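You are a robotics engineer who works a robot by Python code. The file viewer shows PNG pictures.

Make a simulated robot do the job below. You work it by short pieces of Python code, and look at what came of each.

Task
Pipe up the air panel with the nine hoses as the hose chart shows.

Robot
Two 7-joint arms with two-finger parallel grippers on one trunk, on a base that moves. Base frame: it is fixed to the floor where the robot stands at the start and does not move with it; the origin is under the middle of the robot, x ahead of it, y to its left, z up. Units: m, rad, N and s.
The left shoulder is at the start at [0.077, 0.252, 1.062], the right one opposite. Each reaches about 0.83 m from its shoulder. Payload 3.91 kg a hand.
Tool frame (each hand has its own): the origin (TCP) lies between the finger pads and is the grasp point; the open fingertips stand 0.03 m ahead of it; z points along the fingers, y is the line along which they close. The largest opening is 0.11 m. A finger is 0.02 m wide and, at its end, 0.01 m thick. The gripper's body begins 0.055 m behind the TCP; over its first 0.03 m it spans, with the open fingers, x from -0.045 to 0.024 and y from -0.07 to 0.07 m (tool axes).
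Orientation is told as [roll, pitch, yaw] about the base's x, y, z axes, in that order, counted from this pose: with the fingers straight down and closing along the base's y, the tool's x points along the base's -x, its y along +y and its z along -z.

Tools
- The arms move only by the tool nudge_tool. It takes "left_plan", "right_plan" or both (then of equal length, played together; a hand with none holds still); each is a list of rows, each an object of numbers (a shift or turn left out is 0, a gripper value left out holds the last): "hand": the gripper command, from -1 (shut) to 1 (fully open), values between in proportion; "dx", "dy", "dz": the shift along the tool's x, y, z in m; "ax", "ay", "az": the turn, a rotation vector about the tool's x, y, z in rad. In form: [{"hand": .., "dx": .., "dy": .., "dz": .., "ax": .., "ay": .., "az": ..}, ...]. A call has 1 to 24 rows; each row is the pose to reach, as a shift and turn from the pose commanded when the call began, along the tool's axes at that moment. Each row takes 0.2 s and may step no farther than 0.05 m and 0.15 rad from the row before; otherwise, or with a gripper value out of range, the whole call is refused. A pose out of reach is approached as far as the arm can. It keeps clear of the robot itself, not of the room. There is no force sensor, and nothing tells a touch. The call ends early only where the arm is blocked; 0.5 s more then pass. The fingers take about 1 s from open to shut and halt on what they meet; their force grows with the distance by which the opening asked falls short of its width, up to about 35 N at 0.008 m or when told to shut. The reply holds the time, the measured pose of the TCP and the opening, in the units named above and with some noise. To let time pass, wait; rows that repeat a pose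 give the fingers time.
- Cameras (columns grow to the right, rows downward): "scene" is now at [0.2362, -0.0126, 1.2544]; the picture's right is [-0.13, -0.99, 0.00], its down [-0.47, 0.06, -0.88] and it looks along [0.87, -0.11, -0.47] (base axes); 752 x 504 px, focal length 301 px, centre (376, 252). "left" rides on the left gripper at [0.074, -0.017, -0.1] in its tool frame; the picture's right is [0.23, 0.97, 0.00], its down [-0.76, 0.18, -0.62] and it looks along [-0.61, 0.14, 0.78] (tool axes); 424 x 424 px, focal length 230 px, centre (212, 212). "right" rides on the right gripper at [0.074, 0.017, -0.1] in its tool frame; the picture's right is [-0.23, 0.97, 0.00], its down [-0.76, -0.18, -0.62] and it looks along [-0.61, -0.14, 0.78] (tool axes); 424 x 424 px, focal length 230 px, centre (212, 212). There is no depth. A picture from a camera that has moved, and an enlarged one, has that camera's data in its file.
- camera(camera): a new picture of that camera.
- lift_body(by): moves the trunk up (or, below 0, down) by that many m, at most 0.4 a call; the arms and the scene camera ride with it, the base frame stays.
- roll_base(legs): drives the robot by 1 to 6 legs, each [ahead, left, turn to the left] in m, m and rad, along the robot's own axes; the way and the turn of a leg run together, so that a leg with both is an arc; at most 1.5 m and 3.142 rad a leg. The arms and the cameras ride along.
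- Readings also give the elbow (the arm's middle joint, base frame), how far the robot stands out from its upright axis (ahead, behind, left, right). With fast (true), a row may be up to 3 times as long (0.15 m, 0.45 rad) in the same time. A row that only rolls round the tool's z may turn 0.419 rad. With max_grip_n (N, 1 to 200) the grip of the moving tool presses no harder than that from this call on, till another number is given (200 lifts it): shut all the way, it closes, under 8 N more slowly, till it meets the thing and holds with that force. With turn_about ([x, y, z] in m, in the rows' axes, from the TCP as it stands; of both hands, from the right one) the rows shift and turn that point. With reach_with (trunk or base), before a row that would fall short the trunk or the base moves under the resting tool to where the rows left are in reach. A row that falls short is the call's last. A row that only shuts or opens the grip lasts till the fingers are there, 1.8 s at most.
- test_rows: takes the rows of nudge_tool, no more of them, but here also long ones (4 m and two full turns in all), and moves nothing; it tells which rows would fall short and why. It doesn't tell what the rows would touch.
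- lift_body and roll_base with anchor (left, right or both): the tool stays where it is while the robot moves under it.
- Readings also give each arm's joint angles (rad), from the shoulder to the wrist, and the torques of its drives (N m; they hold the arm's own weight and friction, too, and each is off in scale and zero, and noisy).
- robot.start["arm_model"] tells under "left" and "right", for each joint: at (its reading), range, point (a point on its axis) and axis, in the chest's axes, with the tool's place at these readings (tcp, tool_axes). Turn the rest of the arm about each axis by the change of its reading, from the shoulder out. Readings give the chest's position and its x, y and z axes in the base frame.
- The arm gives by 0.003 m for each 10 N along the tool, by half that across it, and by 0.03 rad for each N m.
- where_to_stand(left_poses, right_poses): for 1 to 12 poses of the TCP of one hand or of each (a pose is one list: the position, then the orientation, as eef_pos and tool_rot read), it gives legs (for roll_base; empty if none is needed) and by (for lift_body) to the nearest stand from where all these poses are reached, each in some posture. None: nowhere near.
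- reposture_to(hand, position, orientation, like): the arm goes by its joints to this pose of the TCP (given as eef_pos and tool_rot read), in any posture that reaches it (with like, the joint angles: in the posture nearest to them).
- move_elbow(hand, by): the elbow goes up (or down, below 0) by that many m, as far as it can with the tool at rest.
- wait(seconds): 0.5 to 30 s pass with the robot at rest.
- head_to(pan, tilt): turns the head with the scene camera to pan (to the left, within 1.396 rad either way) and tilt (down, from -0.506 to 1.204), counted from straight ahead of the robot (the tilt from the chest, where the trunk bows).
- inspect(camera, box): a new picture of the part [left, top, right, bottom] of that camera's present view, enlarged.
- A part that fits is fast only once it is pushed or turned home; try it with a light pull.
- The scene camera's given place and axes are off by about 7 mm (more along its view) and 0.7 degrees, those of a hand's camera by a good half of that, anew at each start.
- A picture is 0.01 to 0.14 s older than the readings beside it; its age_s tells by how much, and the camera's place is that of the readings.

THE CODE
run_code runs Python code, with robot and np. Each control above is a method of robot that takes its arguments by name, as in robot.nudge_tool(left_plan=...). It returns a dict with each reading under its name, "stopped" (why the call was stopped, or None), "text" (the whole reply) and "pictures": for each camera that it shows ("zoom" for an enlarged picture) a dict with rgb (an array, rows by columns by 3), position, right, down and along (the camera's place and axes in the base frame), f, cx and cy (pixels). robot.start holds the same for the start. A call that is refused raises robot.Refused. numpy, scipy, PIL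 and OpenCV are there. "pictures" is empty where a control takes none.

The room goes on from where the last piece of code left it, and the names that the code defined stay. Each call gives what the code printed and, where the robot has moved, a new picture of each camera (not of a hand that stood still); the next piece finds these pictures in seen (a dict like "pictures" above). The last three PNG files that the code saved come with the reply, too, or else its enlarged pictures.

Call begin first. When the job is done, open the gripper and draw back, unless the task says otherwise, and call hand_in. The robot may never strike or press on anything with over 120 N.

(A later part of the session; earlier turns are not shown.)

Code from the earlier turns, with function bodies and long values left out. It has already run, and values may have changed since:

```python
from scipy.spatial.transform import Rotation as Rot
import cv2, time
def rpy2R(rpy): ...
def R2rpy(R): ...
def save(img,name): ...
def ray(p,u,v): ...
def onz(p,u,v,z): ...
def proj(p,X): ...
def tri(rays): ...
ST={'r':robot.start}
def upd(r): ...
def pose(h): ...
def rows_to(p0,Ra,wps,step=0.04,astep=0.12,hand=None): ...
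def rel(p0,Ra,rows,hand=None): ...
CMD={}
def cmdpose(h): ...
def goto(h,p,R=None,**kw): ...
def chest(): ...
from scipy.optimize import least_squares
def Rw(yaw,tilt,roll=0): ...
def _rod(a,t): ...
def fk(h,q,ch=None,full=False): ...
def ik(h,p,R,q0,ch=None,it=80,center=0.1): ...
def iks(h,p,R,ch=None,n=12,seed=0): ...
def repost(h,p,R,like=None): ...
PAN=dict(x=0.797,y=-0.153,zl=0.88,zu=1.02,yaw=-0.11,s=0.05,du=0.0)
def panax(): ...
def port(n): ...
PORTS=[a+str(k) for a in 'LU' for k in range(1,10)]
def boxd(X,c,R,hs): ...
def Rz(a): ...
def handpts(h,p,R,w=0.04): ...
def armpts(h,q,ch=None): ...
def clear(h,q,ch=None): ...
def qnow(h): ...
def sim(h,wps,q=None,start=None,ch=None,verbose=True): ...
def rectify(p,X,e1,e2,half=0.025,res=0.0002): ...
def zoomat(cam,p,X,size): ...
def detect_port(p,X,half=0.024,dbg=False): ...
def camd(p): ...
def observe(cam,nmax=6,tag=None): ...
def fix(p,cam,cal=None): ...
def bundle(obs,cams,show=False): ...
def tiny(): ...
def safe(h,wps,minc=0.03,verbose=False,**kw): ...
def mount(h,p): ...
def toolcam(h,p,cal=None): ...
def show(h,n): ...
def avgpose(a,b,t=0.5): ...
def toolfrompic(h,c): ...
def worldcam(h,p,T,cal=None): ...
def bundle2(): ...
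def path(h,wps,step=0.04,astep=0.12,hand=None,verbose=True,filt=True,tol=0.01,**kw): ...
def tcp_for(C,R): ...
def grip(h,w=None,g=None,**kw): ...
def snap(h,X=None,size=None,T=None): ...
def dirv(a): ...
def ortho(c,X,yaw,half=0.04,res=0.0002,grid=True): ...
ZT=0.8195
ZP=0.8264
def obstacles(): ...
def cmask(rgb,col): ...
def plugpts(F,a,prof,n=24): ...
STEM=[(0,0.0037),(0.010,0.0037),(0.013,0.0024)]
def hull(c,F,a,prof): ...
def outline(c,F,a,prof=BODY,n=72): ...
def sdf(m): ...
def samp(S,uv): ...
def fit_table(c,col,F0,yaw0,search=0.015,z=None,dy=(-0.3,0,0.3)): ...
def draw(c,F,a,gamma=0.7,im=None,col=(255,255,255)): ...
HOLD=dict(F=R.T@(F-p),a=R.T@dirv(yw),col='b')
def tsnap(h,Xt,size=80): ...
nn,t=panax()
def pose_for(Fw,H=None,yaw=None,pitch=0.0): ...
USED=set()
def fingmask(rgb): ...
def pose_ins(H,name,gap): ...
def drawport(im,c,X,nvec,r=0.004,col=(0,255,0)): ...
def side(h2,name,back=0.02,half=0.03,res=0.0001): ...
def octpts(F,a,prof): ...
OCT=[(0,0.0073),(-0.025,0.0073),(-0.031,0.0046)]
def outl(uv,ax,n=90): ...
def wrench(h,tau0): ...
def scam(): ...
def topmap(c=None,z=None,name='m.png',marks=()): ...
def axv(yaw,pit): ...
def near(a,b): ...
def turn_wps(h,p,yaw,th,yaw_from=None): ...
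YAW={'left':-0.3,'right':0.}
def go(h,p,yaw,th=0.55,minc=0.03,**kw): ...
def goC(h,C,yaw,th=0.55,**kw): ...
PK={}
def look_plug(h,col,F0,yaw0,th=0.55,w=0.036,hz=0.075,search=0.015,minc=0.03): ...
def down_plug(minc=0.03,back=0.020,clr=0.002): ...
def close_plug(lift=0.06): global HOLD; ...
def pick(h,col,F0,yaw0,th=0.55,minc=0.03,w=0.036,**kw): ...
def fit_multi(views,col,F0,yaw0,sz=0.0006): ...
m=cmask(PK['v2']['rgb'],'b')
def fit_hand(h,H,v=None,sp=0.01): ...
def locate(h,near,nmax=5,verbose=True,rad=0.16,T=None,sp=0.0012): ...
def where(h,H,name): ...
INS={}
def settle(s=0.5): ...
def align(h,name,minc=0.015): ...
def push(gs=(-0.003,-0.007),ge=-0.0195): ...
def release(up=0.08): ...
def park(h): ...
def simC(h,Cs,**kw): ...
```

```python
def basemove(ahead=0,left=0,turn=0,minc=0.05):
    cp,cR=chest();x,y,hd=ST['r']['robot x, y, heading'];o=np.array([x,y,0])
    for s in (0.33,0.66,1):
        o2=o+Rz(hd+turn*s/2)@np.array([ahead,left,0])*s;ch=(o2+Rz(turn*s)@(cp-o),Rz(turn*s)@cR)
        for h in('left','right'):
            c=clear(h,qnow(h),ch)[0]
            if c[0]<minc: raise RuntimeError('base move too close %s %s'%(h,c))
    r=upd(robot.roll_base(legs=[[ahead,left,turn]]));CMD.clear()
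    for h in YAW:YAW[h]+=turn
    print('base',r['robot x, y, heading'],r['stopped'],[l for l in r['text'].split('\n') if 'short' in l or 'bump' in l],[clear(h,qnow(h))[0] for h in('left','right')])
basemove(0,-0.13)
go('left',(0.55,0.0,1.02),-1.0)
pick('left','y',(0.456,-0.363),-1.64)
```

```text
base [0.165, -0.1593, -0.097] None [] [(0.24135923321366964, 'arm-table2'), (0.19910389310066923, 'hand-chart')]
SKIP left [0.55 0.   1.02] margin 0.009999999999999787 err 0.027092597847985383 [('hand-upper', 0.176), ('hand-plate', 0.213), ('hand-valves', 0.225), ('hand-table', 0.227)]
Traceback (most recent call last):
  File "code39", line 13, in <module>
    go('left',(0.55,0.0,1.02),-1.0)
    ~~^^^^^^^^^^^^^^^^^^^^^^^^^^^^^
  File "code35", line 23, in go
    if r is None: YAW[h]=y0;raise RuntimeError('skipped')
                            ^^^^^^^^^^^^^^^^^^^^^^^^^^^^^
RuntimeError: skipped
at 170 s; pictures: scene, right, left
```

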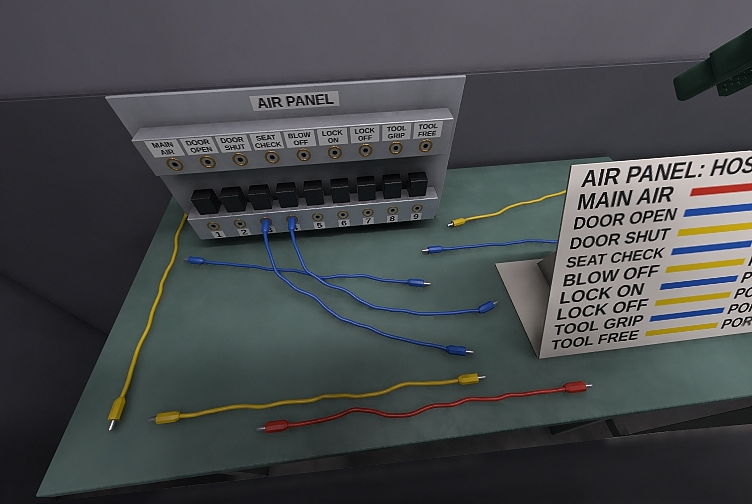

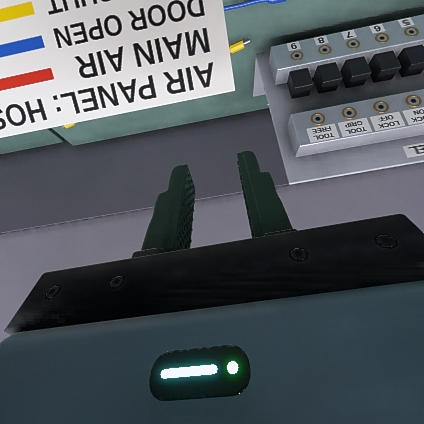

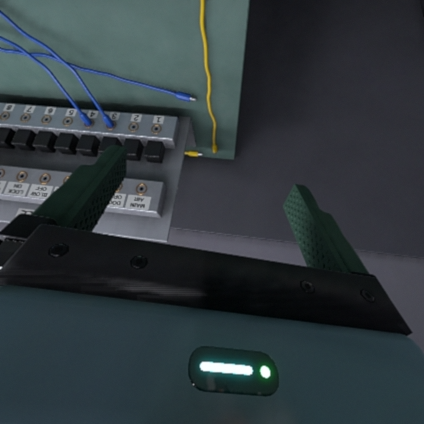

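```python
go('left',(0.63,0.05,1.08),-0.7)
go('left',(0.56,-0.24,0.99),-1.4)
pick('left','y',(0.456,-0.363),-1.64)
```

```text
left at [0.631  0.0523 1.0805] [-0.002 -0.548 -0.702] err [1.  2.3 0.5] 0.004 w 0.1102
   clr [(0.144, 'hand-upper'), (0.163, 'hand-plate')] q [ 2.13  1.24 -1.33  2.28  1.58 -1.31  0.47]
left at [ 0.5592 -0.2394  0.9898] [ 0.006 -0.549 -1.399] err [-0.8  0.6 -0.2] 0.007 w 0.1102
   clr [(0.153, 'hand-upper'), (0.185, 'hand-valves')] q [ 2.04  0.42 -1.53  2.11  1.37 -1.1   0.44]
left at [ 0.456  -0.3577  0.93  ] [-0.    -0.402 -1.639] err [-0.5 -2.2 -2.9] 0.002 w 0.0358
   clr [(0.112, 'hand-chart'), (0.151, 'hand-table')] q [ 1.97 -0.06 -1.63  1.88  1.33 -1.16  0.44]
plug [ 0.4569 -0.362   0.8264] -1.655 rms 0.26
left at [ 0.4573 -0.3347  0.8721] [ 0.001 -0.553 -1.652] err [-1.9  0.2 -0.2] 0.005 w 0.0358
   clr [(0.078, 'hand-table'), (0.136, 'hand-chart')] q [ 1.84  0.08 -1.75  1.98  1.08 -0.97  0.46]
2 views [ 0.4569 -0.362   0.8263] -1.649 pitch 0.0 med 0.18
left at [ 0.4591 -0.3349  0.8542] [-0.003 -0.555 -1.65 ] err [ 0.1 -0.   2. ] 0.006 w 0.0361
   clr [(0.061, 'hand-table'), (0.135, 'hand-chart')] q [ 1.81  0.08 -1.77  1.96  1.05 -0.95  0.45]
width 0.0134
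inhand left,up mm [-0.11 -3.25] pitch,yaw [-0.004 -0.001] n 37 med 0.12
at 181 s; pictures: scene, left, a.png
```

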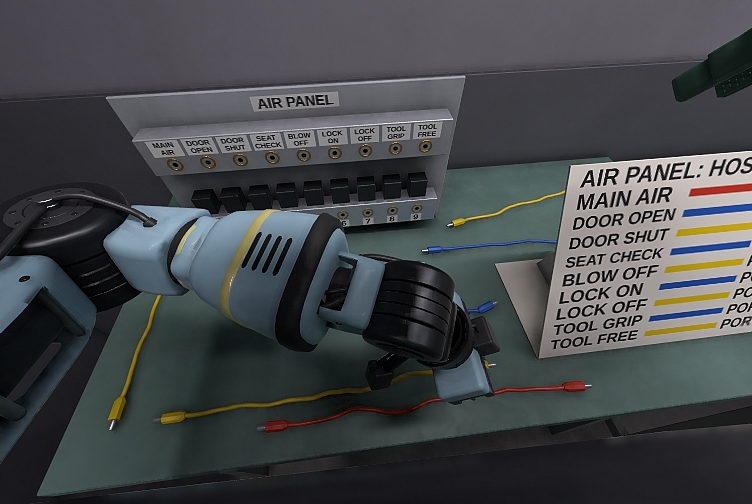

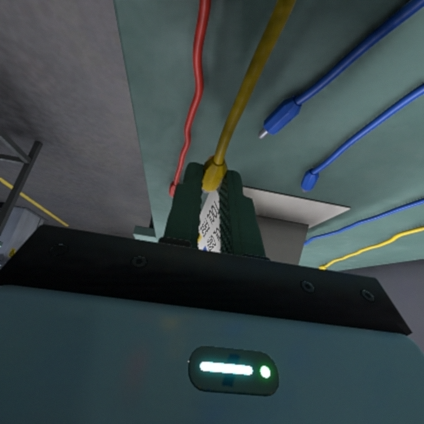

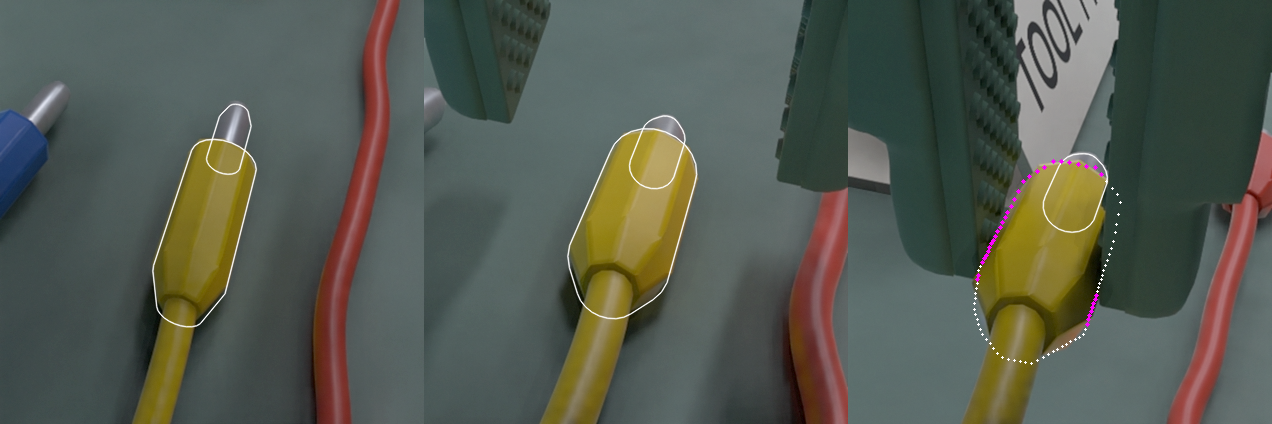

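```python
p,R=cmdpose('left');path('left',[(p-[0,0,0.059],R)],step=0.02,filt=False);grip('left',0.036);settle()
v=snap('left',PK['F']-dirv(PK['yaw'])*0.012,90);print(fit_table(v,'y',PK['F'],PK['yaw'],0.004),PK['F'],PK['yaw'])
im0=draw(v,PK['F'],dirv(PK['yaw']))[::-1,::-1]
print(cmdpose('left')[0],pose('left')[0])
e=look_plug('left','y',PK['F'],PK['yaw'],search=0.005);down_plug();settle()
v=snap('left',PK['F']-dirv(PK['yaw'])*0.012,90);print(fit_table(v,'y',PK['F'],PK['yaw'],0.004),PK['F'],PK['yaw'])
save(np.hstack([im0,PK['im'],draw(v,PK['F'],dirv(PK['yaw']))[::-1,::-1]]),'a.png')
```

```text
left at [ 0.4577 -0.3338  0.8545] [ 0.    -0.555 -1.652] err [-1.4  1.3  1.3] 0.006 w 0.013
(array([ 0.4545, -0.3563,  0.8264]), -1.6416202911187936, 0.4898744600182786) [ 0.4569 -0.362   0.8263] -1.648774763449247
[ 0.4591 -0.3351  0.8532] [ 0.4598 -0.3335  0.8563]
left at [ 0.4555 -0.3539  0.9326] [ 0.001 -0.402 -1.647] err [-2.   0.6 -0.3] 0.003 w 0.0361
   clr [(0.114, 'hand-chart'), (0.154, 'hand-table')] q [ 1.98 -0.05 -1.63  1.89  1.34 -1.16  0.43]
plug [ 0.4557 -0.3594  0.8264] -1.668 rms 0.24
left at [ 0.4576 -0.3331  0.8734] [ 0.001 -0.553 -1.669] err [-0.8 -0.7  1.1] 0.003 w 0.0361
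   clr [(0.079, 'hand-table'), (0.136, 'hand-chart')] q [ 1.85  0.09 -1.75  1.99  1.09 -0.96  0.44]
2 views [ 0.455  -0.3601  0.8249] -1.687 pitch 0.0 med 0.5
Traceback (most recent call last):
  File "code41", line 6, in <module>
    e=look_plug('left','y',PK['F'],PK['yaw'],search=0.005);down_plug();settle()
                                                           ~~~~~~~~~^^
  File "code35", line 41, in down_plug
    if e>0.45 or abs(zc-ZP)>0.003 or abs(pit)>0.15: save(PK['im'],'a.png');raise RuntimeError('odd plug')
                                                                           ^^^^^^^^^^^^^^^^^^^^^^^^^^^^^^
RuntimeError: odd plug
at 186 s; pictures: scene, left, a.png
```

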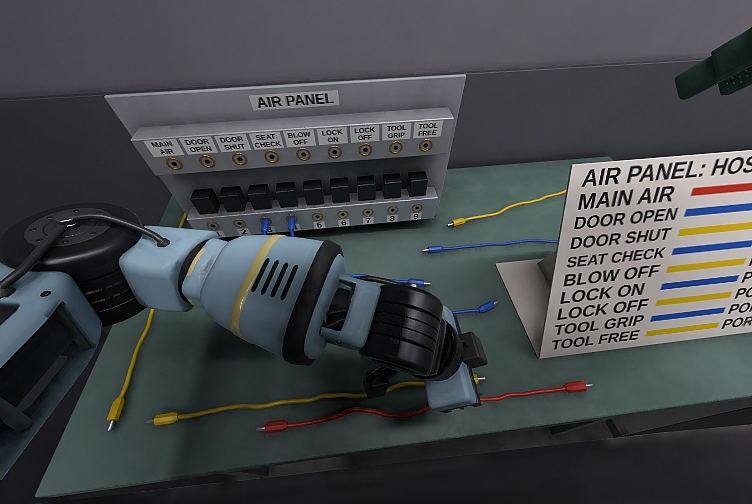

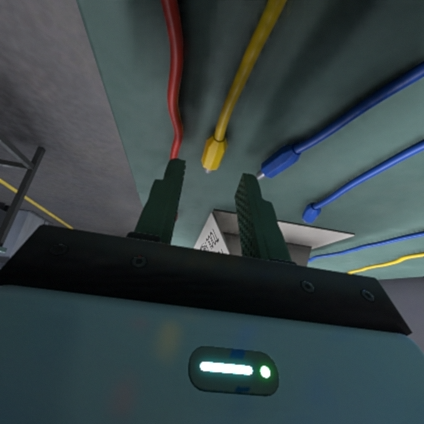

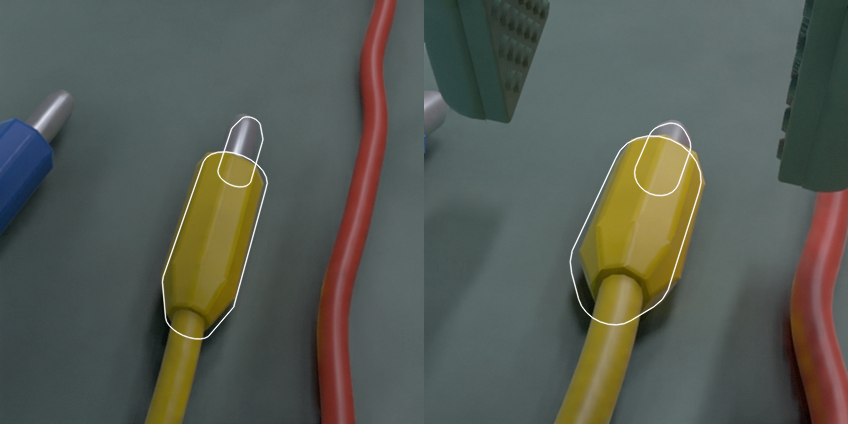

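```python
def down_plug(minc=0.03,back=0.020,clr=0.002):
    h,col,F,yw,th=[PK[k] for k in('h','col','F','yaw','th')]
    C=F-dirv(yw)*back;C[2]=ZT+0.022
    goC(h,C,yw,th,minc=minc,verbose=False);settle();v2=snap(h,F-dirv(yw)*0.012,90)
    F2,yw2,e=fit_table(v2,col,F,yw,0.003,dy=(0,));d=F2-F;al=d@dirv(yw);lat=d@dirv(yw+np.pi/2)
    print('2nd view along,left mm %.1f %.1f dyaw %.3f rms %.2f'%(al*1e3,lat*1e3,yw2-yw,e))
    F=F+dirv(yw)*al*0.25+dirv(yw+np.pi/2)*lat*0.8;yw=(yw+yw2)/2
    PK.update(F=F,yaw=yw,pit=0.,v2=v2,im=np.hstack([draw(v,F,dirv(yw))[::-1,::-1] for v in(PK['v'],v2)]))
    if abs(al)>0.005 or abs(lat)>0.004: save(PK['im'],'a.png');raise RuntimeError('odd plug')
    C=F-dirv(yw)*back;C[2]=ZT+clr
    goC(h,C,yw,th,minc=minc,step=0.01,verbose=False,filt=False);settle()
    v3=snap(h,F-dirv(yw)*0.012,90);F3,yw3,e=fit_table(v3,col,F,yw,0.003,dy=(0,));d=F3-F;al=d@dirv(yw);lat=d@dirv(yw+np.pi/2)
    print('down view along,left mm %.1f %.1f'%(al*1e3,lat*1e3));PK['al']=al
    if abs(al)>0.0045: save(np.hstack([PK['im'],draw(v3,F,dirv(yw))[::-1,::-1]]),'a.png');raise RuntimeError('hand high or low')
def pick(h,col,F0,yaw0,th=0.55,minc=0.03,w=0.027,**kw):
    e=look_plug(h,col,F0,yaw0,th,w=w,minc=minc,**kw)
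    if e>0.9: save(PK['im'],'a.png');raise RuntimeError('poor fit')
    down_plug(minc);close_plug()
pick('left','y',PK['F'],-1.66,w=0.025,search=0.005)
```

```text
left at [ 0.4562 -0.3515  0.9322] [-0.003 -0.399 -1.658] err [ 0.5  1.2 -0.7] 0.003 w 0.0251
   clr [(0.116, 'hand-chart'), (0.153, 'hand-table')] q [ 1.99 -0.04 -1.64  1.89  1.36 -1.16  0.42]
plug [ 0.4554 -0.3613  0.8264] -1.666 rms 0.24
left at [ 0.4584 -0.3336  0.8739] [ 0.003 -0.55  -1.668] err [0.4 0.7 1.6] 0.003 w 0.0251
   clr [(0.079, 'hand-table'), (0.134, 'hand-chart')] q [ 1.84  0.08 -1.75  1.98  1.09 -0.96  0.44]
2nd view along,left mm 0.1 -0.1 dyaw 0.018 rms 0.27
left at [ 0.4587 -0.3338  0.8526] [-0.005 -0.547 -1.656] err [1.  0.5 0.3] 0.006 w 0.0251
   clr [(0.058, 'hand-table'), (0.133, 'hand-chart')] q [ 1.8   0.08 -1.78  1.95  1.05 -0.94  0.44]
down view along,left mm -0.6 -0.3
width 0.0132
inhand left,up mm [-0.18 -0.24] pitch,yaw [-0.003 -0.001] n 31 med 0.14
at 192 s; pictures: scene, left, a.png
```

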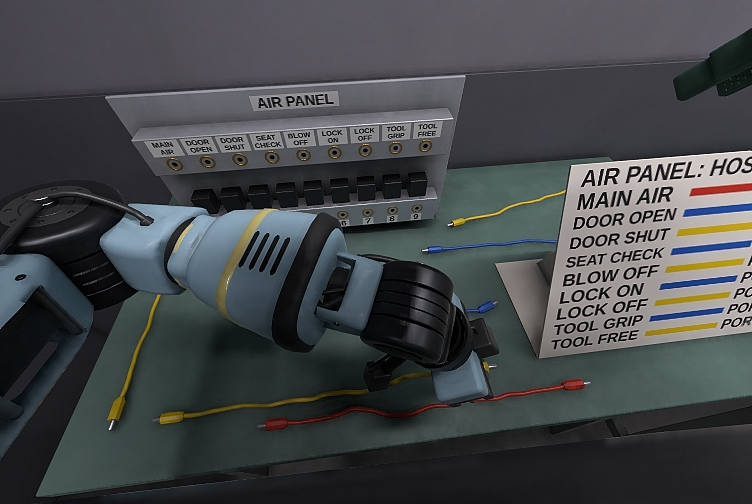

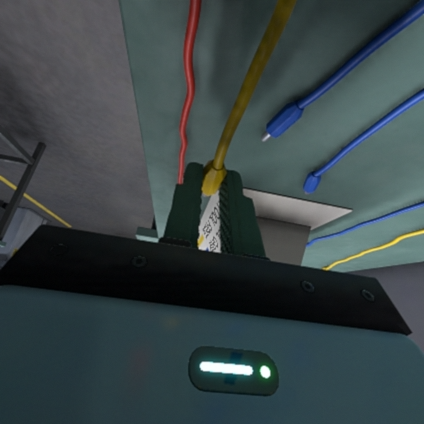

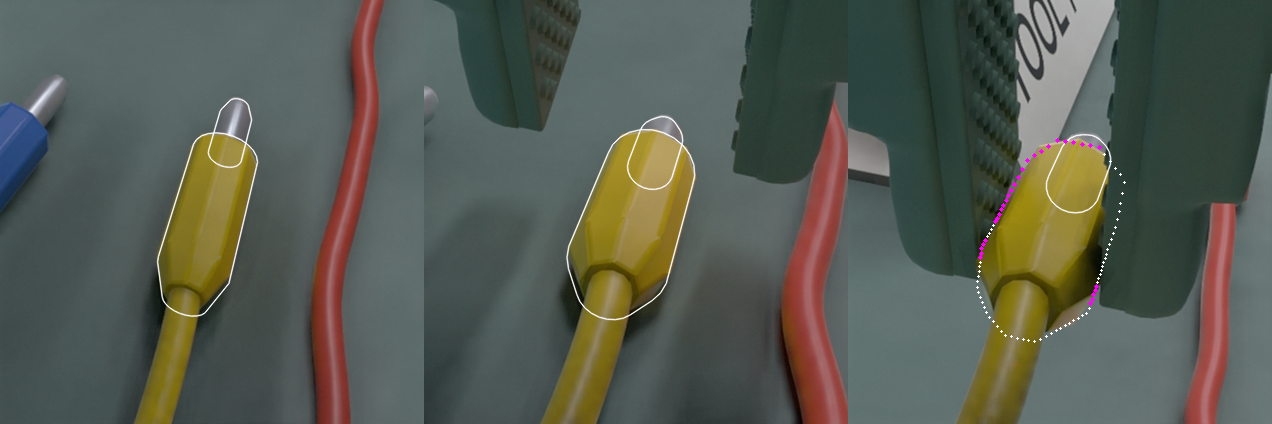

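```python
go('left',(0.56,-0.26,1.05),-1.2)
go('left',(0.65,-0.04,1.12),-0.5)
go('left',(0.68,0.06,1.0),-0.07)
align('left','L1');push();release()
go('left',(0.6,0.25,1.15),-0.3,0.6)
c=topmap()
```

```text
left at [ 0.5607 -0.2612  1.0504] [-0.    -0.547 -1.203] err [ 0.7 -1.2  0.4] 0.004 w 0.0132
   clr [(0.158, 'hand-upper'), (0.189, 'hand-plate')] q [ 2.15  0.33 -1.45  2.06  1.4  -1.23  0.68]
left at [ 0.6501 -0.0386  1.1207] [ 0.001 -0.553 -0.497] err [0.1 1.4 0.7] 0.005 w 0.0132
   clr [(0.159, 'hand-upper'), (0.163, 'hand-plate')] q [ 2.3   0.88 -1.39  2.17  1.49 -1.45  0.93]
left at [0.6835 0.0614 1.0009] [-0.001 -0.551 -0.069] err [3.5 1.4 0.9] 0.001 w 0.0132
   clr [(0.111, 'hand-upper'), (0.149, 'hand-plate')] q [ 2.1   1.1  -1.56  2.24  1.12 -1.4   1.22]
left at [0.7435 0.0535 0.9148] [-0.001 -0.551 -0.071] err [ 1.1  0.4 -1.2] 0.001 w 0.0132
   clr [(0.052, 'hand-upper'), (0.061, 'hand-valves')] q [ 1.96  0.97 -1.66  1.99  0.96 -1.2   1.18]
inhand left,up mm [-0.28 -0.22] pitch,yaw [-0.002 -0.002] n 31 med 0.21
locate ['L2'] d [ 0.2   1.03 -0.03] [-0.0003 -0.     -0.0002] res 0.1
locate ['L2'] d [-0.06 -0.86  0.28] [ 0.0003 -0.0001  0.0001] res 0.1
gap -0.003 force [-0.5  0.6 -0.1]
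gap -0.007 force [ 3.9 -1.6  1.1]
F back,left,up [ 7.9 -0.1 -0.6]
force [8.6 0.  2. ]
home: force [10.  -1.7  2.2] F [-2.2 -0.1 -0.7]
pull: force [-8.9  1.6  2.9] F [-2.8 -0.3 -1.1]
left at [0.7012 0.0543 1.0395] [-0.004 -0.55  -0.072] err [0.  1.5 0.7] 0.004 w 0.0306
   clr [(0.099, 'hand-upper'), (0.13, 'hand-plate')] q [ 2.17  1.04 -1.53  2.15  1.22 -1.44  1.16]
left at [0.6004 0.2493 1.1505] [ 0.002 -0.602 -0.306] err [ 0.4 -0.7  0.5] 0.006 w 0.0306
   clr [(0.254, 'arm-table2'), (0.28, 'hand-upper')] q [ 2.32  1.68 -1.24  2.15  1.71 -1.52  0.31]
at 216 s; pictures: scene, left, b.png, m.png
```

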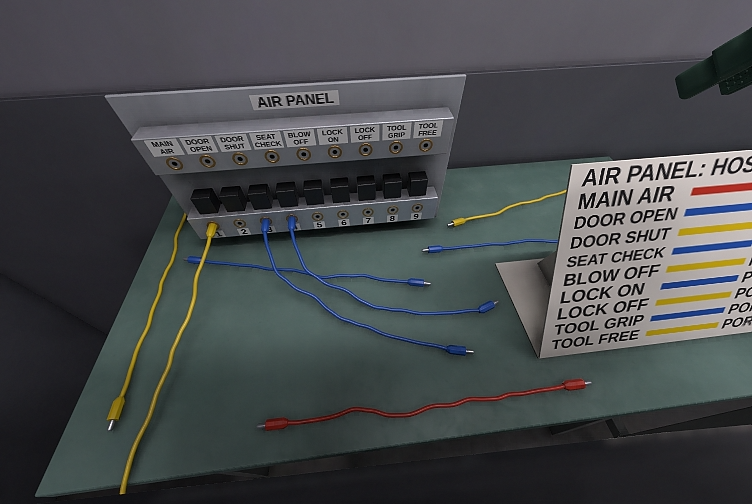

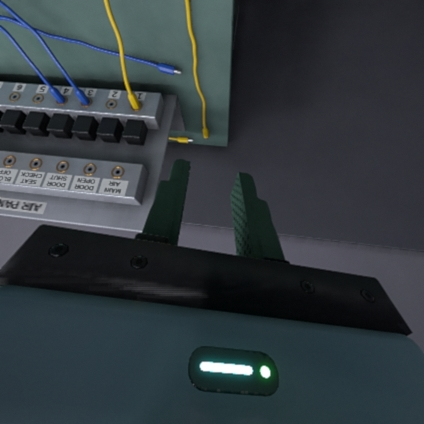

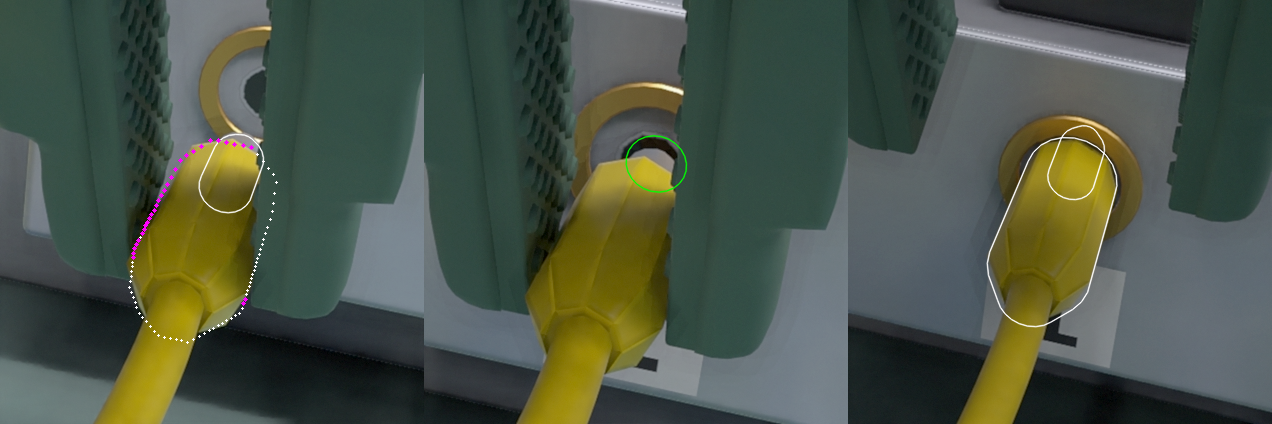

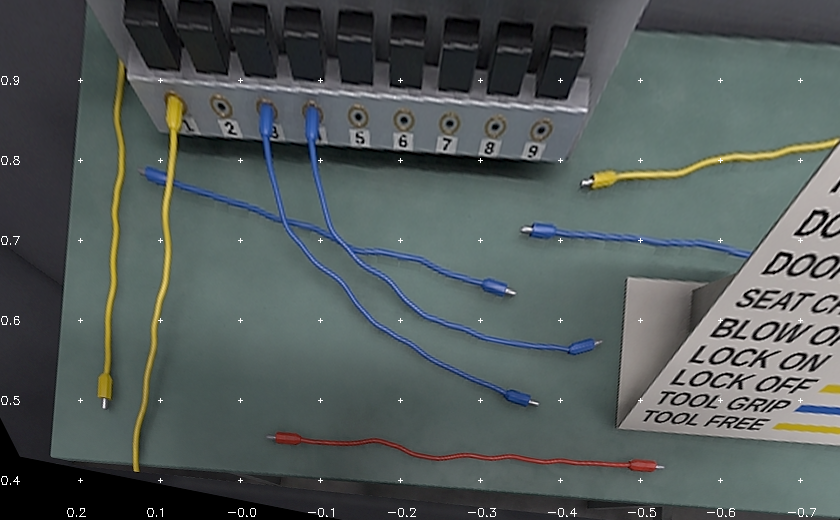

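```python
basemove(0,0.14)
go('right',(0.58,-0.15,1.08),0.7)
pick('right','r',(0.453,-0.046),1.48)
```

```text
base [0.1809, -0.0141, -0.095] None [] [(0.25147833731261354, 'arm-table2'), (0.20638489654559197, 'hand-chart')]
right at [ 0.581  -0.1515  1.0794] [-0.001 -0.55   0.7  ] err [ 1.  -1.5 -0.6] 0.001 w 0.0304
   clr [(0.109, 'arm-chart'), (0.165, 'arm-chartback')] q [ 2.03  0.76 -1.18  2.32  1.45 -1.46  0.77]
right at [ 0.4515 -0.0524  0.9342] [ 0.005 -0.398  1.479] err [-0.8  1.   1.3] 0.005 w 0.0274
   clr [(0.049, 'arm-chart'), (0.115, 'arm-chartback')] q [ 1.8   0.48 -1.48  2.45  1.28 -1.35  0.38]
plug [ 0.4535 -0.0461  0.8264] 1.486 rms 0.33
right at [ 0.4482 -0.0741  0.8738] [-0.004 -0.549  1.49 ] err [-3.1 -0.9  1.5] 0.004 w 0.0274
   clr [(0.057, 'arm-chart'), (0.08, 'hand-table')] q [ 1.6   0.68 -1.58  2.48  1.02 -1.13  0.22]
2nd view along,left mm -1.9 -1.9 dyaw -0.032 rms 0.39
right at [ 0.4508 -0.0747  0.8518] [-0.001 -0.549  1.47 ] err [-1.5 -1.  -0.5] 0.002 w 0.0274
   clr [(0.058, 'arm-chart'), (0.059, 'hand-table')] q [ 1.55  0.68 -1.61  2.45  0.96 -1.1   0.21]
down view along,left mm 1.9 0.7
width 0.0126
!! right stopped None err [ 0.0001 -0.0005 -0.0065] 0.0013170963087591324 ['right hand out of reach, approached as far as the arm can: row 2 (row 2: joint 4 at its end (1 is at the shoulder); short by 0.007 m and 0.0 rad)']
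inhand left,up mm [0.41 0.62] pitch,yaw [ 0.002 -0.001] n 28 med 0.08
at 227 s; pictures: scene, right, left, a.png
```

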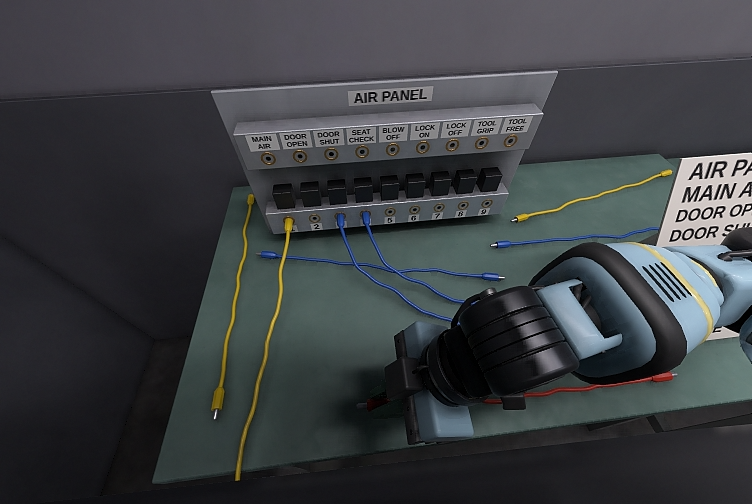

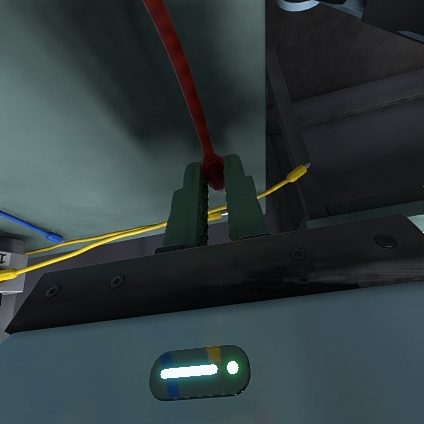

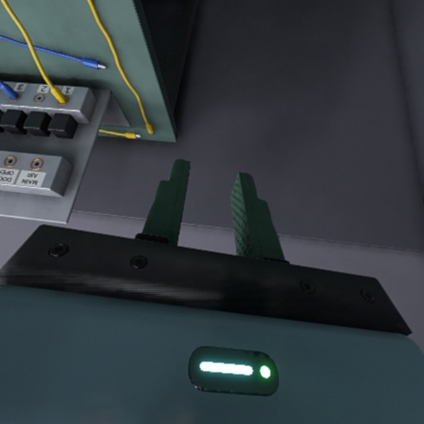

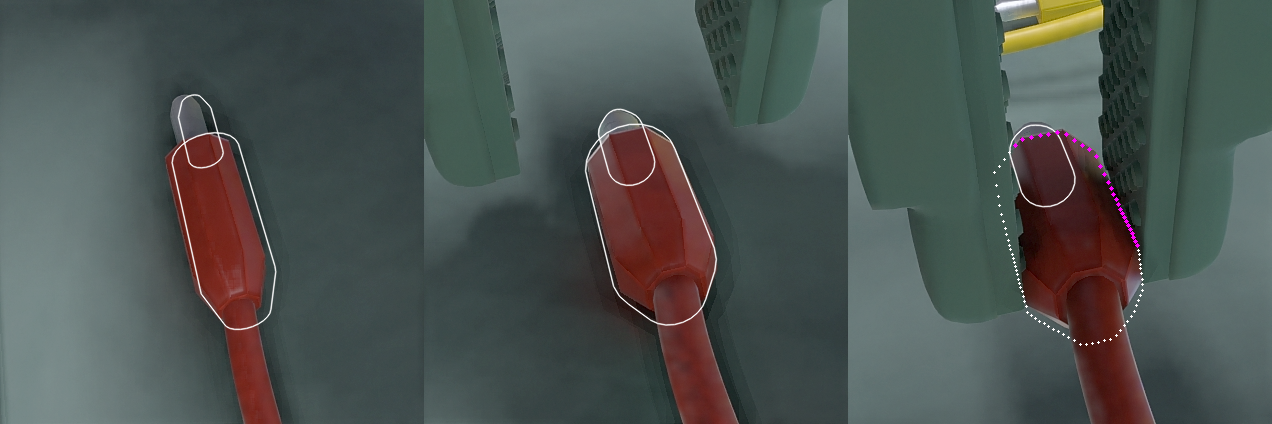

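```python
go('right',(0.49,0.0,0.94),1.3)
go('right',(0.53,0.13,0.96),1.0)
go('right',(0.65,0.04,0.97),0.3)
align('right','L2');push();release()
go('right',(0.62,-0.2,1.15),0);park('right')
c=topmap()
```

```text
right at [0.4916 0.001  0.9402] [ 0.004 -0.549  1.294] err [1.6 1.  0.2] 0.005 w 0.0126
   clr [(0.057, 'arm-chart'), (0.123, 'arm-chartback')] q [ 1.73  0.38 -1.45  2.33  1.09 -1.29  0.54]
right at [0.5309 0.1286 0.9606] [ 0.006 -0.551  0.994] err [ 0.9 -1.4  0.6] 0.006 w 0.0126
   clr [(0.165, 'hand-table'), (0.176, 'arm-table')] q [ 1.78 -0.07 -1.44  1.94  0.96 -1.43  0.86]
right at [0.6518 0.0399 0.9697] [-0.002 -0.557  0.301] err [ 1.8 -0.1 -0.3] 0.007 w 0.0126
   clr [(0.116, 'hand-upper'), (0.143, 'arm-chart')] q [ 1.8   0.05 -1.38  1.82  0.84 -1.64  1.24]
right at [0.7387 0.0043 0.9161] [ 0.    -0.546 -0.069] err [-0.1  1.   0.1] 0.005 w 0.0126
   clr [(0.052, 'hand-upper'), (0.062, 'hand-valves')] q [ 1.75  0.01 -1.41  1.48  0.74 -1.58  1.36]
inhand left,up mm [0.46 0.91] pitch,yaw [ 0.005 -0.001] n 30 med 0.06
locate ['L5', 'L6'] d [0.6  0.43 0.17] [-0.0003 -0.0001 -0.0006] res 0.1
locate ['L5'] d [-0.35 -0.26 -0.08] [0.0002 0.0001 0.0003] res 0.0
gap -0.003 force [ 2.  -0.2  0.1]
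gap -0.007 force [4.  0.1 0.2]
F back,left,up [8.  0.1 0.2]
force [13.5  2.3 -1.6]
home: force [19.3  4.4 -1.5] F [ 0.2  0.2 -0. ]
pull: force [-5.1 -0.9 -1.1] F [1.1 0.8 0.5]
right at [0.6958 0.0009 1.0355] [ 0.003 -0.545 -0.07 ] err [-2.2 -1.3 -2.4] 0.004 w 0.0304
   clr [(0.097, 'hand-upper'), (0.13, 'hand-plate')] q [ 1.93  0.03 -1.28  1.66  0.92 -1.82  1.42]
right at [ 0.6194 -0.2005  1.1495] [ 0.005 -0.554 -0.002] err [-0.6 -0.5 -0.5] 0.006 w 0.0304
   clr [(0.134, 'arm-chart'), (0.208, 'hand-upper')] q [ 2.24  0.69 -1.21  2.16  1.43 -1.77  1.32]
right at [ 0.5578 -0.3786  1.218 ] [ 0.001 -0.606  0.002] err [-2.2  1.4 -2. ] 0.007 w 0.0304
   clr [(0.202, 'hand-chart'), (0.242, 'arm-chart')] q [ 2.3   1.22 -0.98  2.18  1.66 -1.81  0.87]
at 250 s; pictures: scene, right, b.png, m.png
```

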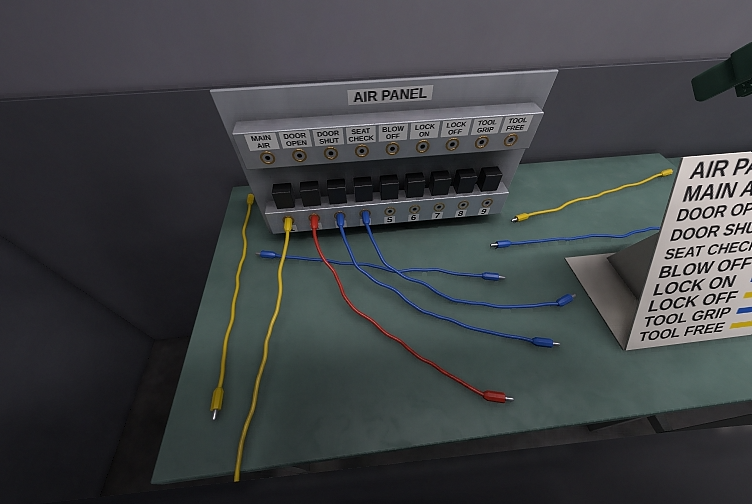

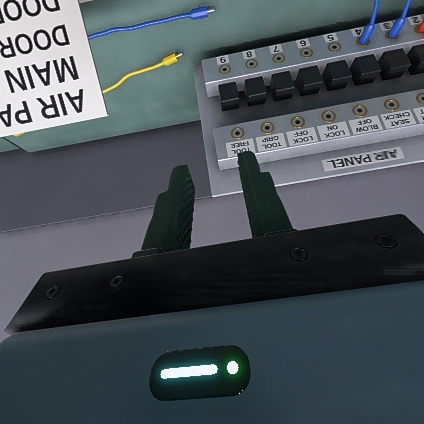

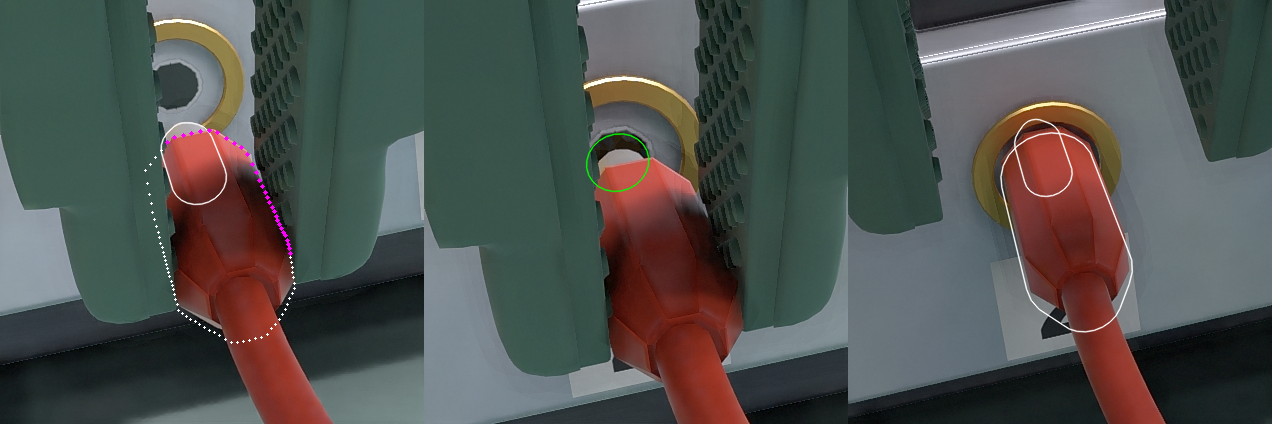

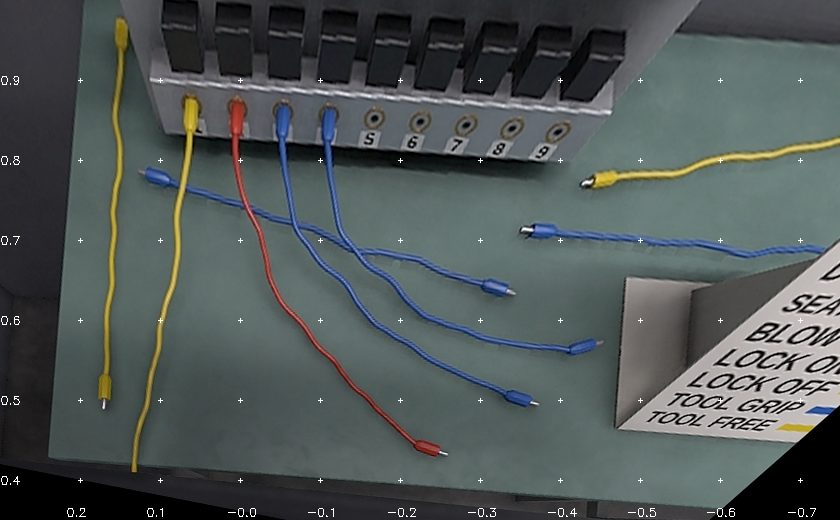

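```python
basemove(0,-0.07)
go('left',(0.63,0.05,1.08),-0.8)
go('left',(0.54,-0.17,0.99),-1.6)
pick('left','r',(0.436,-0.248),-1.85)
```

```text
base [0.1719, -0.0838, -0.098] None [] [(0.2527360308128666, 'arm-table2'), (0.19881418510900273, 'hand-chart')]
left at [0.6309 0.0537 1.0779] [-0.002 -0.548 -0.797] err [ 0.9  3.7 -2.1] 0.003 w 0.0306
   clr [(0.139, 'hand-upper'), (0.158, 'hand-plate')] q [ 2.15  1.04 -1.35  2.28  1.53 -1.31  0.58]
left at [ 0.5388 -0.1675  0.9924] [ 0.004 -0.549 -1.606] err [-1.2  2.5  2.4] 0.005 w 0.0306
   clr [(0.177, 'hand-upper'), (0.193, 'arm-upper')] q [ 1.99  0.42 -1.48  2.13  1.46 -1.11  0.22]
left at [ 0.4395 -0.2404  0.9322] [ 0.002 -0.4   -1.845] err [ 1.4  0.4 -0.7] 0.006 w 0.0273
   clr [(0.151, 'hand-table'), (0.163, 'arm-upper')] q [ 1.96  0.04 -1.62  2.04  1.37 -1.17  0.27]
plug [ 0.436  -0.2476  0.8264] -1.891 rms 0.32
left at [ 0.4472 -0.2215  0.8709] [ 0.001 -0.554 -1.892] err [ 2.7  0.3 -1.4] 0.004 w 0.0273
   clr [(0.075, 'hand-table'), (0.162, 'arm-table')] q [ 1.81  0.19 -1.72  2.08  1.2  -0.96  0.15]
2nd view along,left mm 1.6 -0.2 dyaw 0.002 rms 0.32
left at [ 0.4424 -0.223   0.8524] [ 0.002 -0.551 -1.89 ] err [-1.8 -0.8  0.1] 0.002 w 0.0273
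   clr [(0.057, 'hand-table'), (0.143, 'arm-table')] q [ 1.78  0.19 -1.75  2.07  1.16 -0.95  0.15]
down view along,left mm -1.0 1.7
width 0.0122
inhand left,up mm [ 0.23 -1.11] pitch,yaw [-0.001  0.   ] n 34 med 0.1
at 262 s; pictures: scene, right, left, a.png
```

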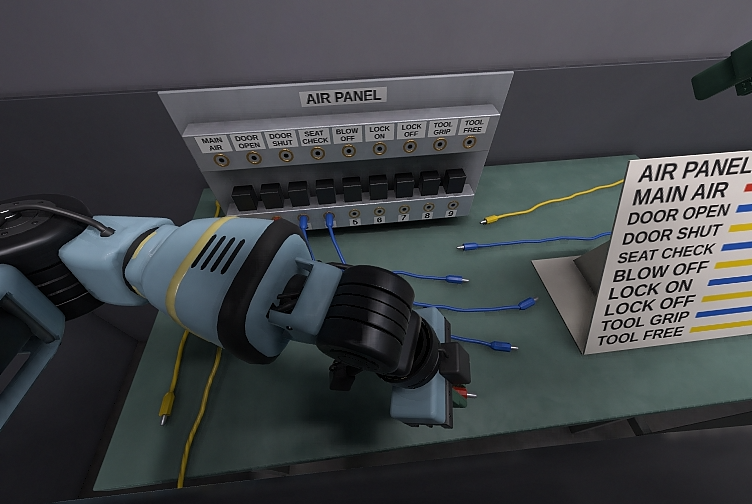

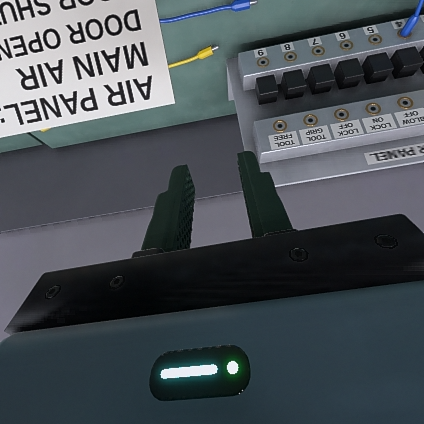

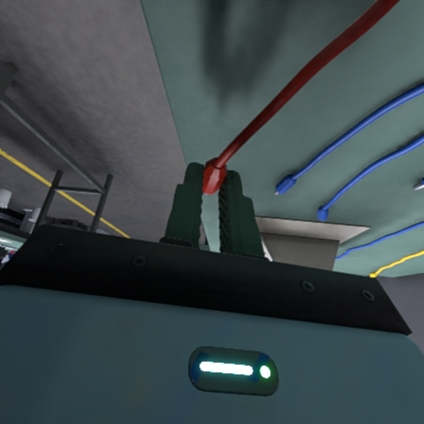

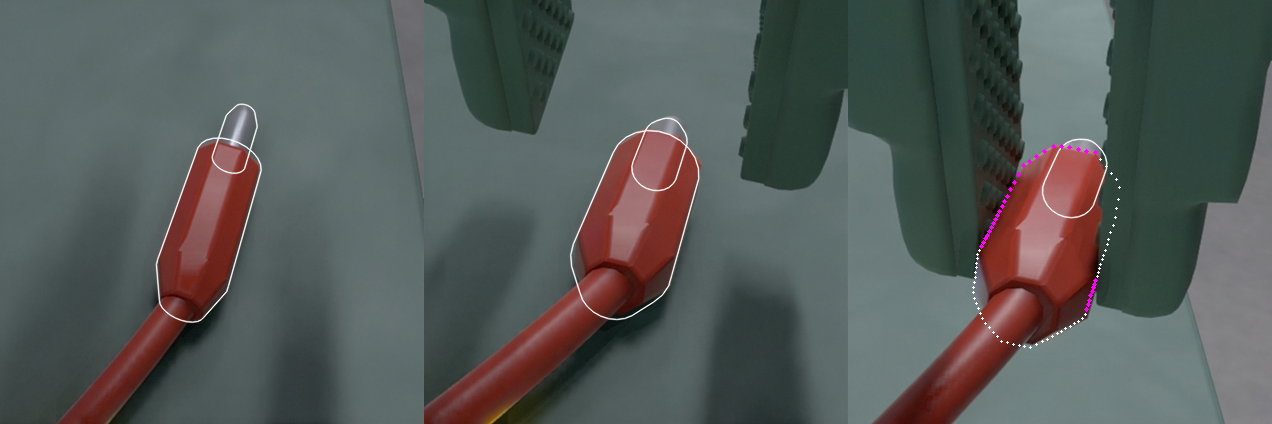

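```python
go('left',(0.54,-0.22,1.0),-1.2)
go('left',(0.63,-0.12,1.07),-0.5)
go('left',(0.68,0.03,1.07),-0.07)
align('left','U1')
```

```text
left at [ 0.5405 -0.2194  1.0024] [-0.001 -0.553 -1.2  ] err [0.5 0.6 2.4] 0.003 w 0.0122
   clr [(0.175, 'hand-upper'), (0.177, 'arm-upper')] q [ 2.04  0.22 -1.48  2.07  1.22 -1.25  0.81]
left at [ 0.6295 -0.121   1.0714] [ 0.005 -0.55  -0.503] err [-0.5 -1.   1.4] 0.004 w 0.0122
   clr [(0.139, 'hand-upper'), (0.162, 'hand-plate')] q [ 2.19  0.39 -1.41  2.07  1.27 -1.54  1.27]
left at [0.6786 0.0324 1.0703] [-0.005 -0.553 -0.066] err [-1.4  2.4  0.3] 0.005 w 0.0122
   clr [(0.131, 'hand-upper'), (0.152, 'hand-plate')] q [ 2.18  0.76 -1.43  2.16  1.25 -1.63  1.4 ]
left at [0.7404 0.0512 1.0561] [-0.006 -0.548 -0.068] err [-2.  -1.9  0.1] 0.006 w 0.0122
   clr [(0.073, 'hand-upper'), (0.09, 'hand-plate')] q [ 2.12  0.77 -1.44  1.97  1.19 -1.53  1.21]
inhand left,up mm [ 0.08 -1.17] pitch,yaw [-0.002 -0.   ] n 37 med 0.09
locate ['U2', 'U3', 'U4', 'L5'] d [-0.96 -0.54  0.58] [ 0.0023 -0.0017 -0.0017] res 0.4
locate ['U2', 'U3'] d [ 0.28  1.35 -1.33] [-0.0016  0.0002  0.0009] res 0.4
at 271 s; pictures: scene, left, b.png
```

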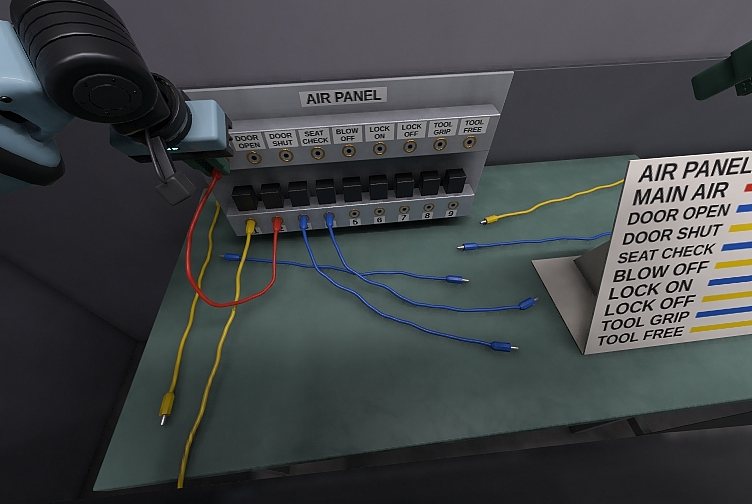

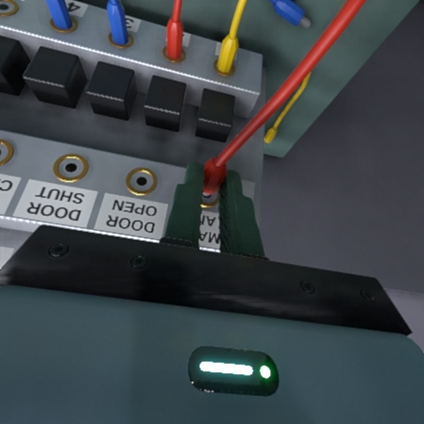

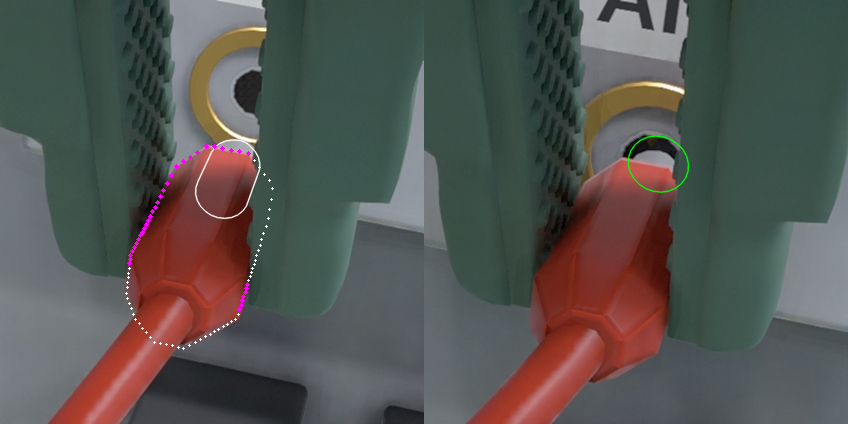

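```python
push();release()
go('left',(0.6,0.25,1.2),-0.3,0.6)
c=topmap()
```

```text
gap -0.003 force [ 0.1 -1.  -0. ]
gap -0.007 force [ 3.1 -2.6  2.7]
F back,left,up [ 6.5  0.3 -1.1]
force [ 6.1 -2.5  4.6]
home: force [14.5 -5.3  4.8] F [ 0.   0.2 -1.1]
pull: force [-2.3 -2.2  4.4] F [ 0.   0.3 -1.2]
left at [0.7028 0.0521 1.1809] [-0.002 -0.554 -0.075] err [ 1.7 -0.3  1.2] 0.005 w 0.0305
   clr [(0.184, 'hand-plate'), (0.199, 'hand-upper')] q [ 2.37  0.74 -1.32  1.94  1.44 -1.73  1.18]
left at [0.5995 0.2476 1.2   ] [ 0.002 -0.601 -0.303] err [-0.5 -2.4  0. ] 0.003 w 0.0305
   clr [(0.267, 'arm-table2'), (0.309, 'hand-upper')] q [ 2.35  1.45 -1.09  2.2   1.75 -1.68  0.59]
at 284 s; pictures: scene, left, b.png, m.png
```

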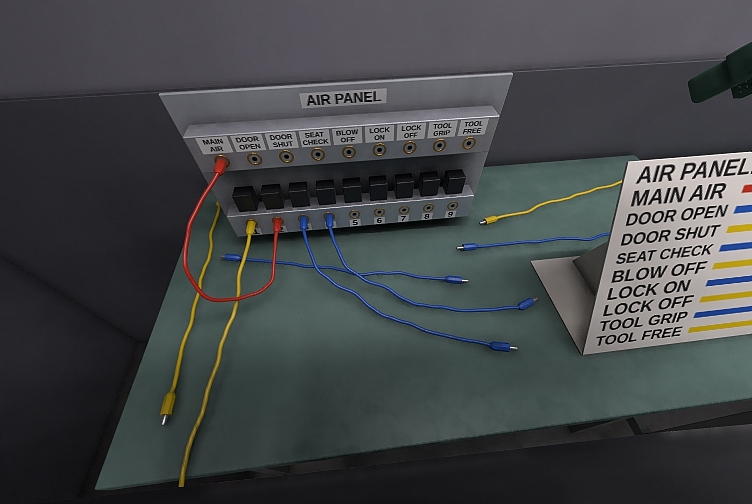

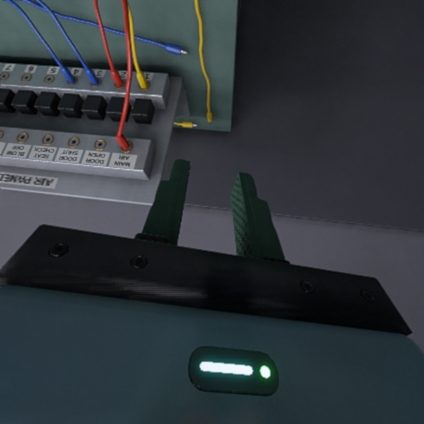

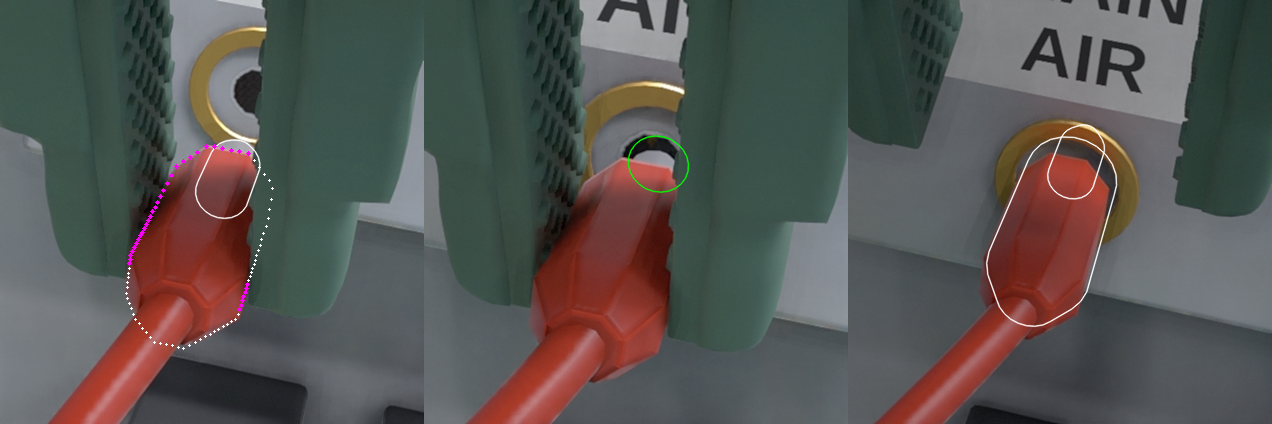

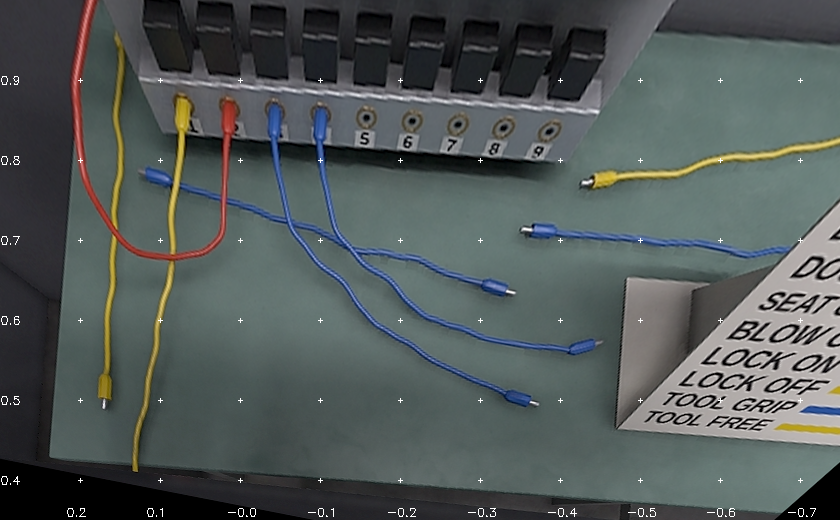

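```python
def sideview(h2,name,back=0.015,half=0.03,res=0.00015,size=71):
    X=port(name)-nn*back;z=snap(h2,X,size);im,g=rectify(z,X,-nn,np.array([0,0,-1.]),half,res)
    im=np.clip((im/255.)**0.7*255,0,255).astype(np.uint8).copy();n=len(g)
    for k in range(0,45,5):
        i=int(round((half-back+k*1e-3)/res));cv2.line(im,(i,n//2-110),(i,n//2-(95 if k%10 else 85)),(255,255,0),1)
    return im[n//2-115:n//2+115]
go('left',(0.70,0.24,1.12),-1.0,0.7)
go('left',(0.765,0.18,1.06),-1.6,0.8);settle()
save(np.hstack([sideview('left','U1'),sideview('left','L1')]),'a.png')
```

```text
left at [0.6998 0.242  1.1214] [-0.    -0.702 -1.004] err [-0.2  2.   1.4] 0.004 w 0.0305
   clr [(0.204, 'hand-plate'), (0.218, 'hand-upper')] q [ 2.04  1.38 -1.2   1.83  1.96 -1.3  -0.43]
left at [0.7648 0.1801 1.0594] [-0.006 -0.801 -1.593] err [-0.2  0.1 -0.6] 0.005 w 0.0305
   clr [(0.078, 'hand-plate'), (0.111, 'hand-upper')] q [ 1.94  1.02 -1.27  1.34  2.21 -1.46 -1.16]
at 288 s; pictures: scene, left, a.png
```

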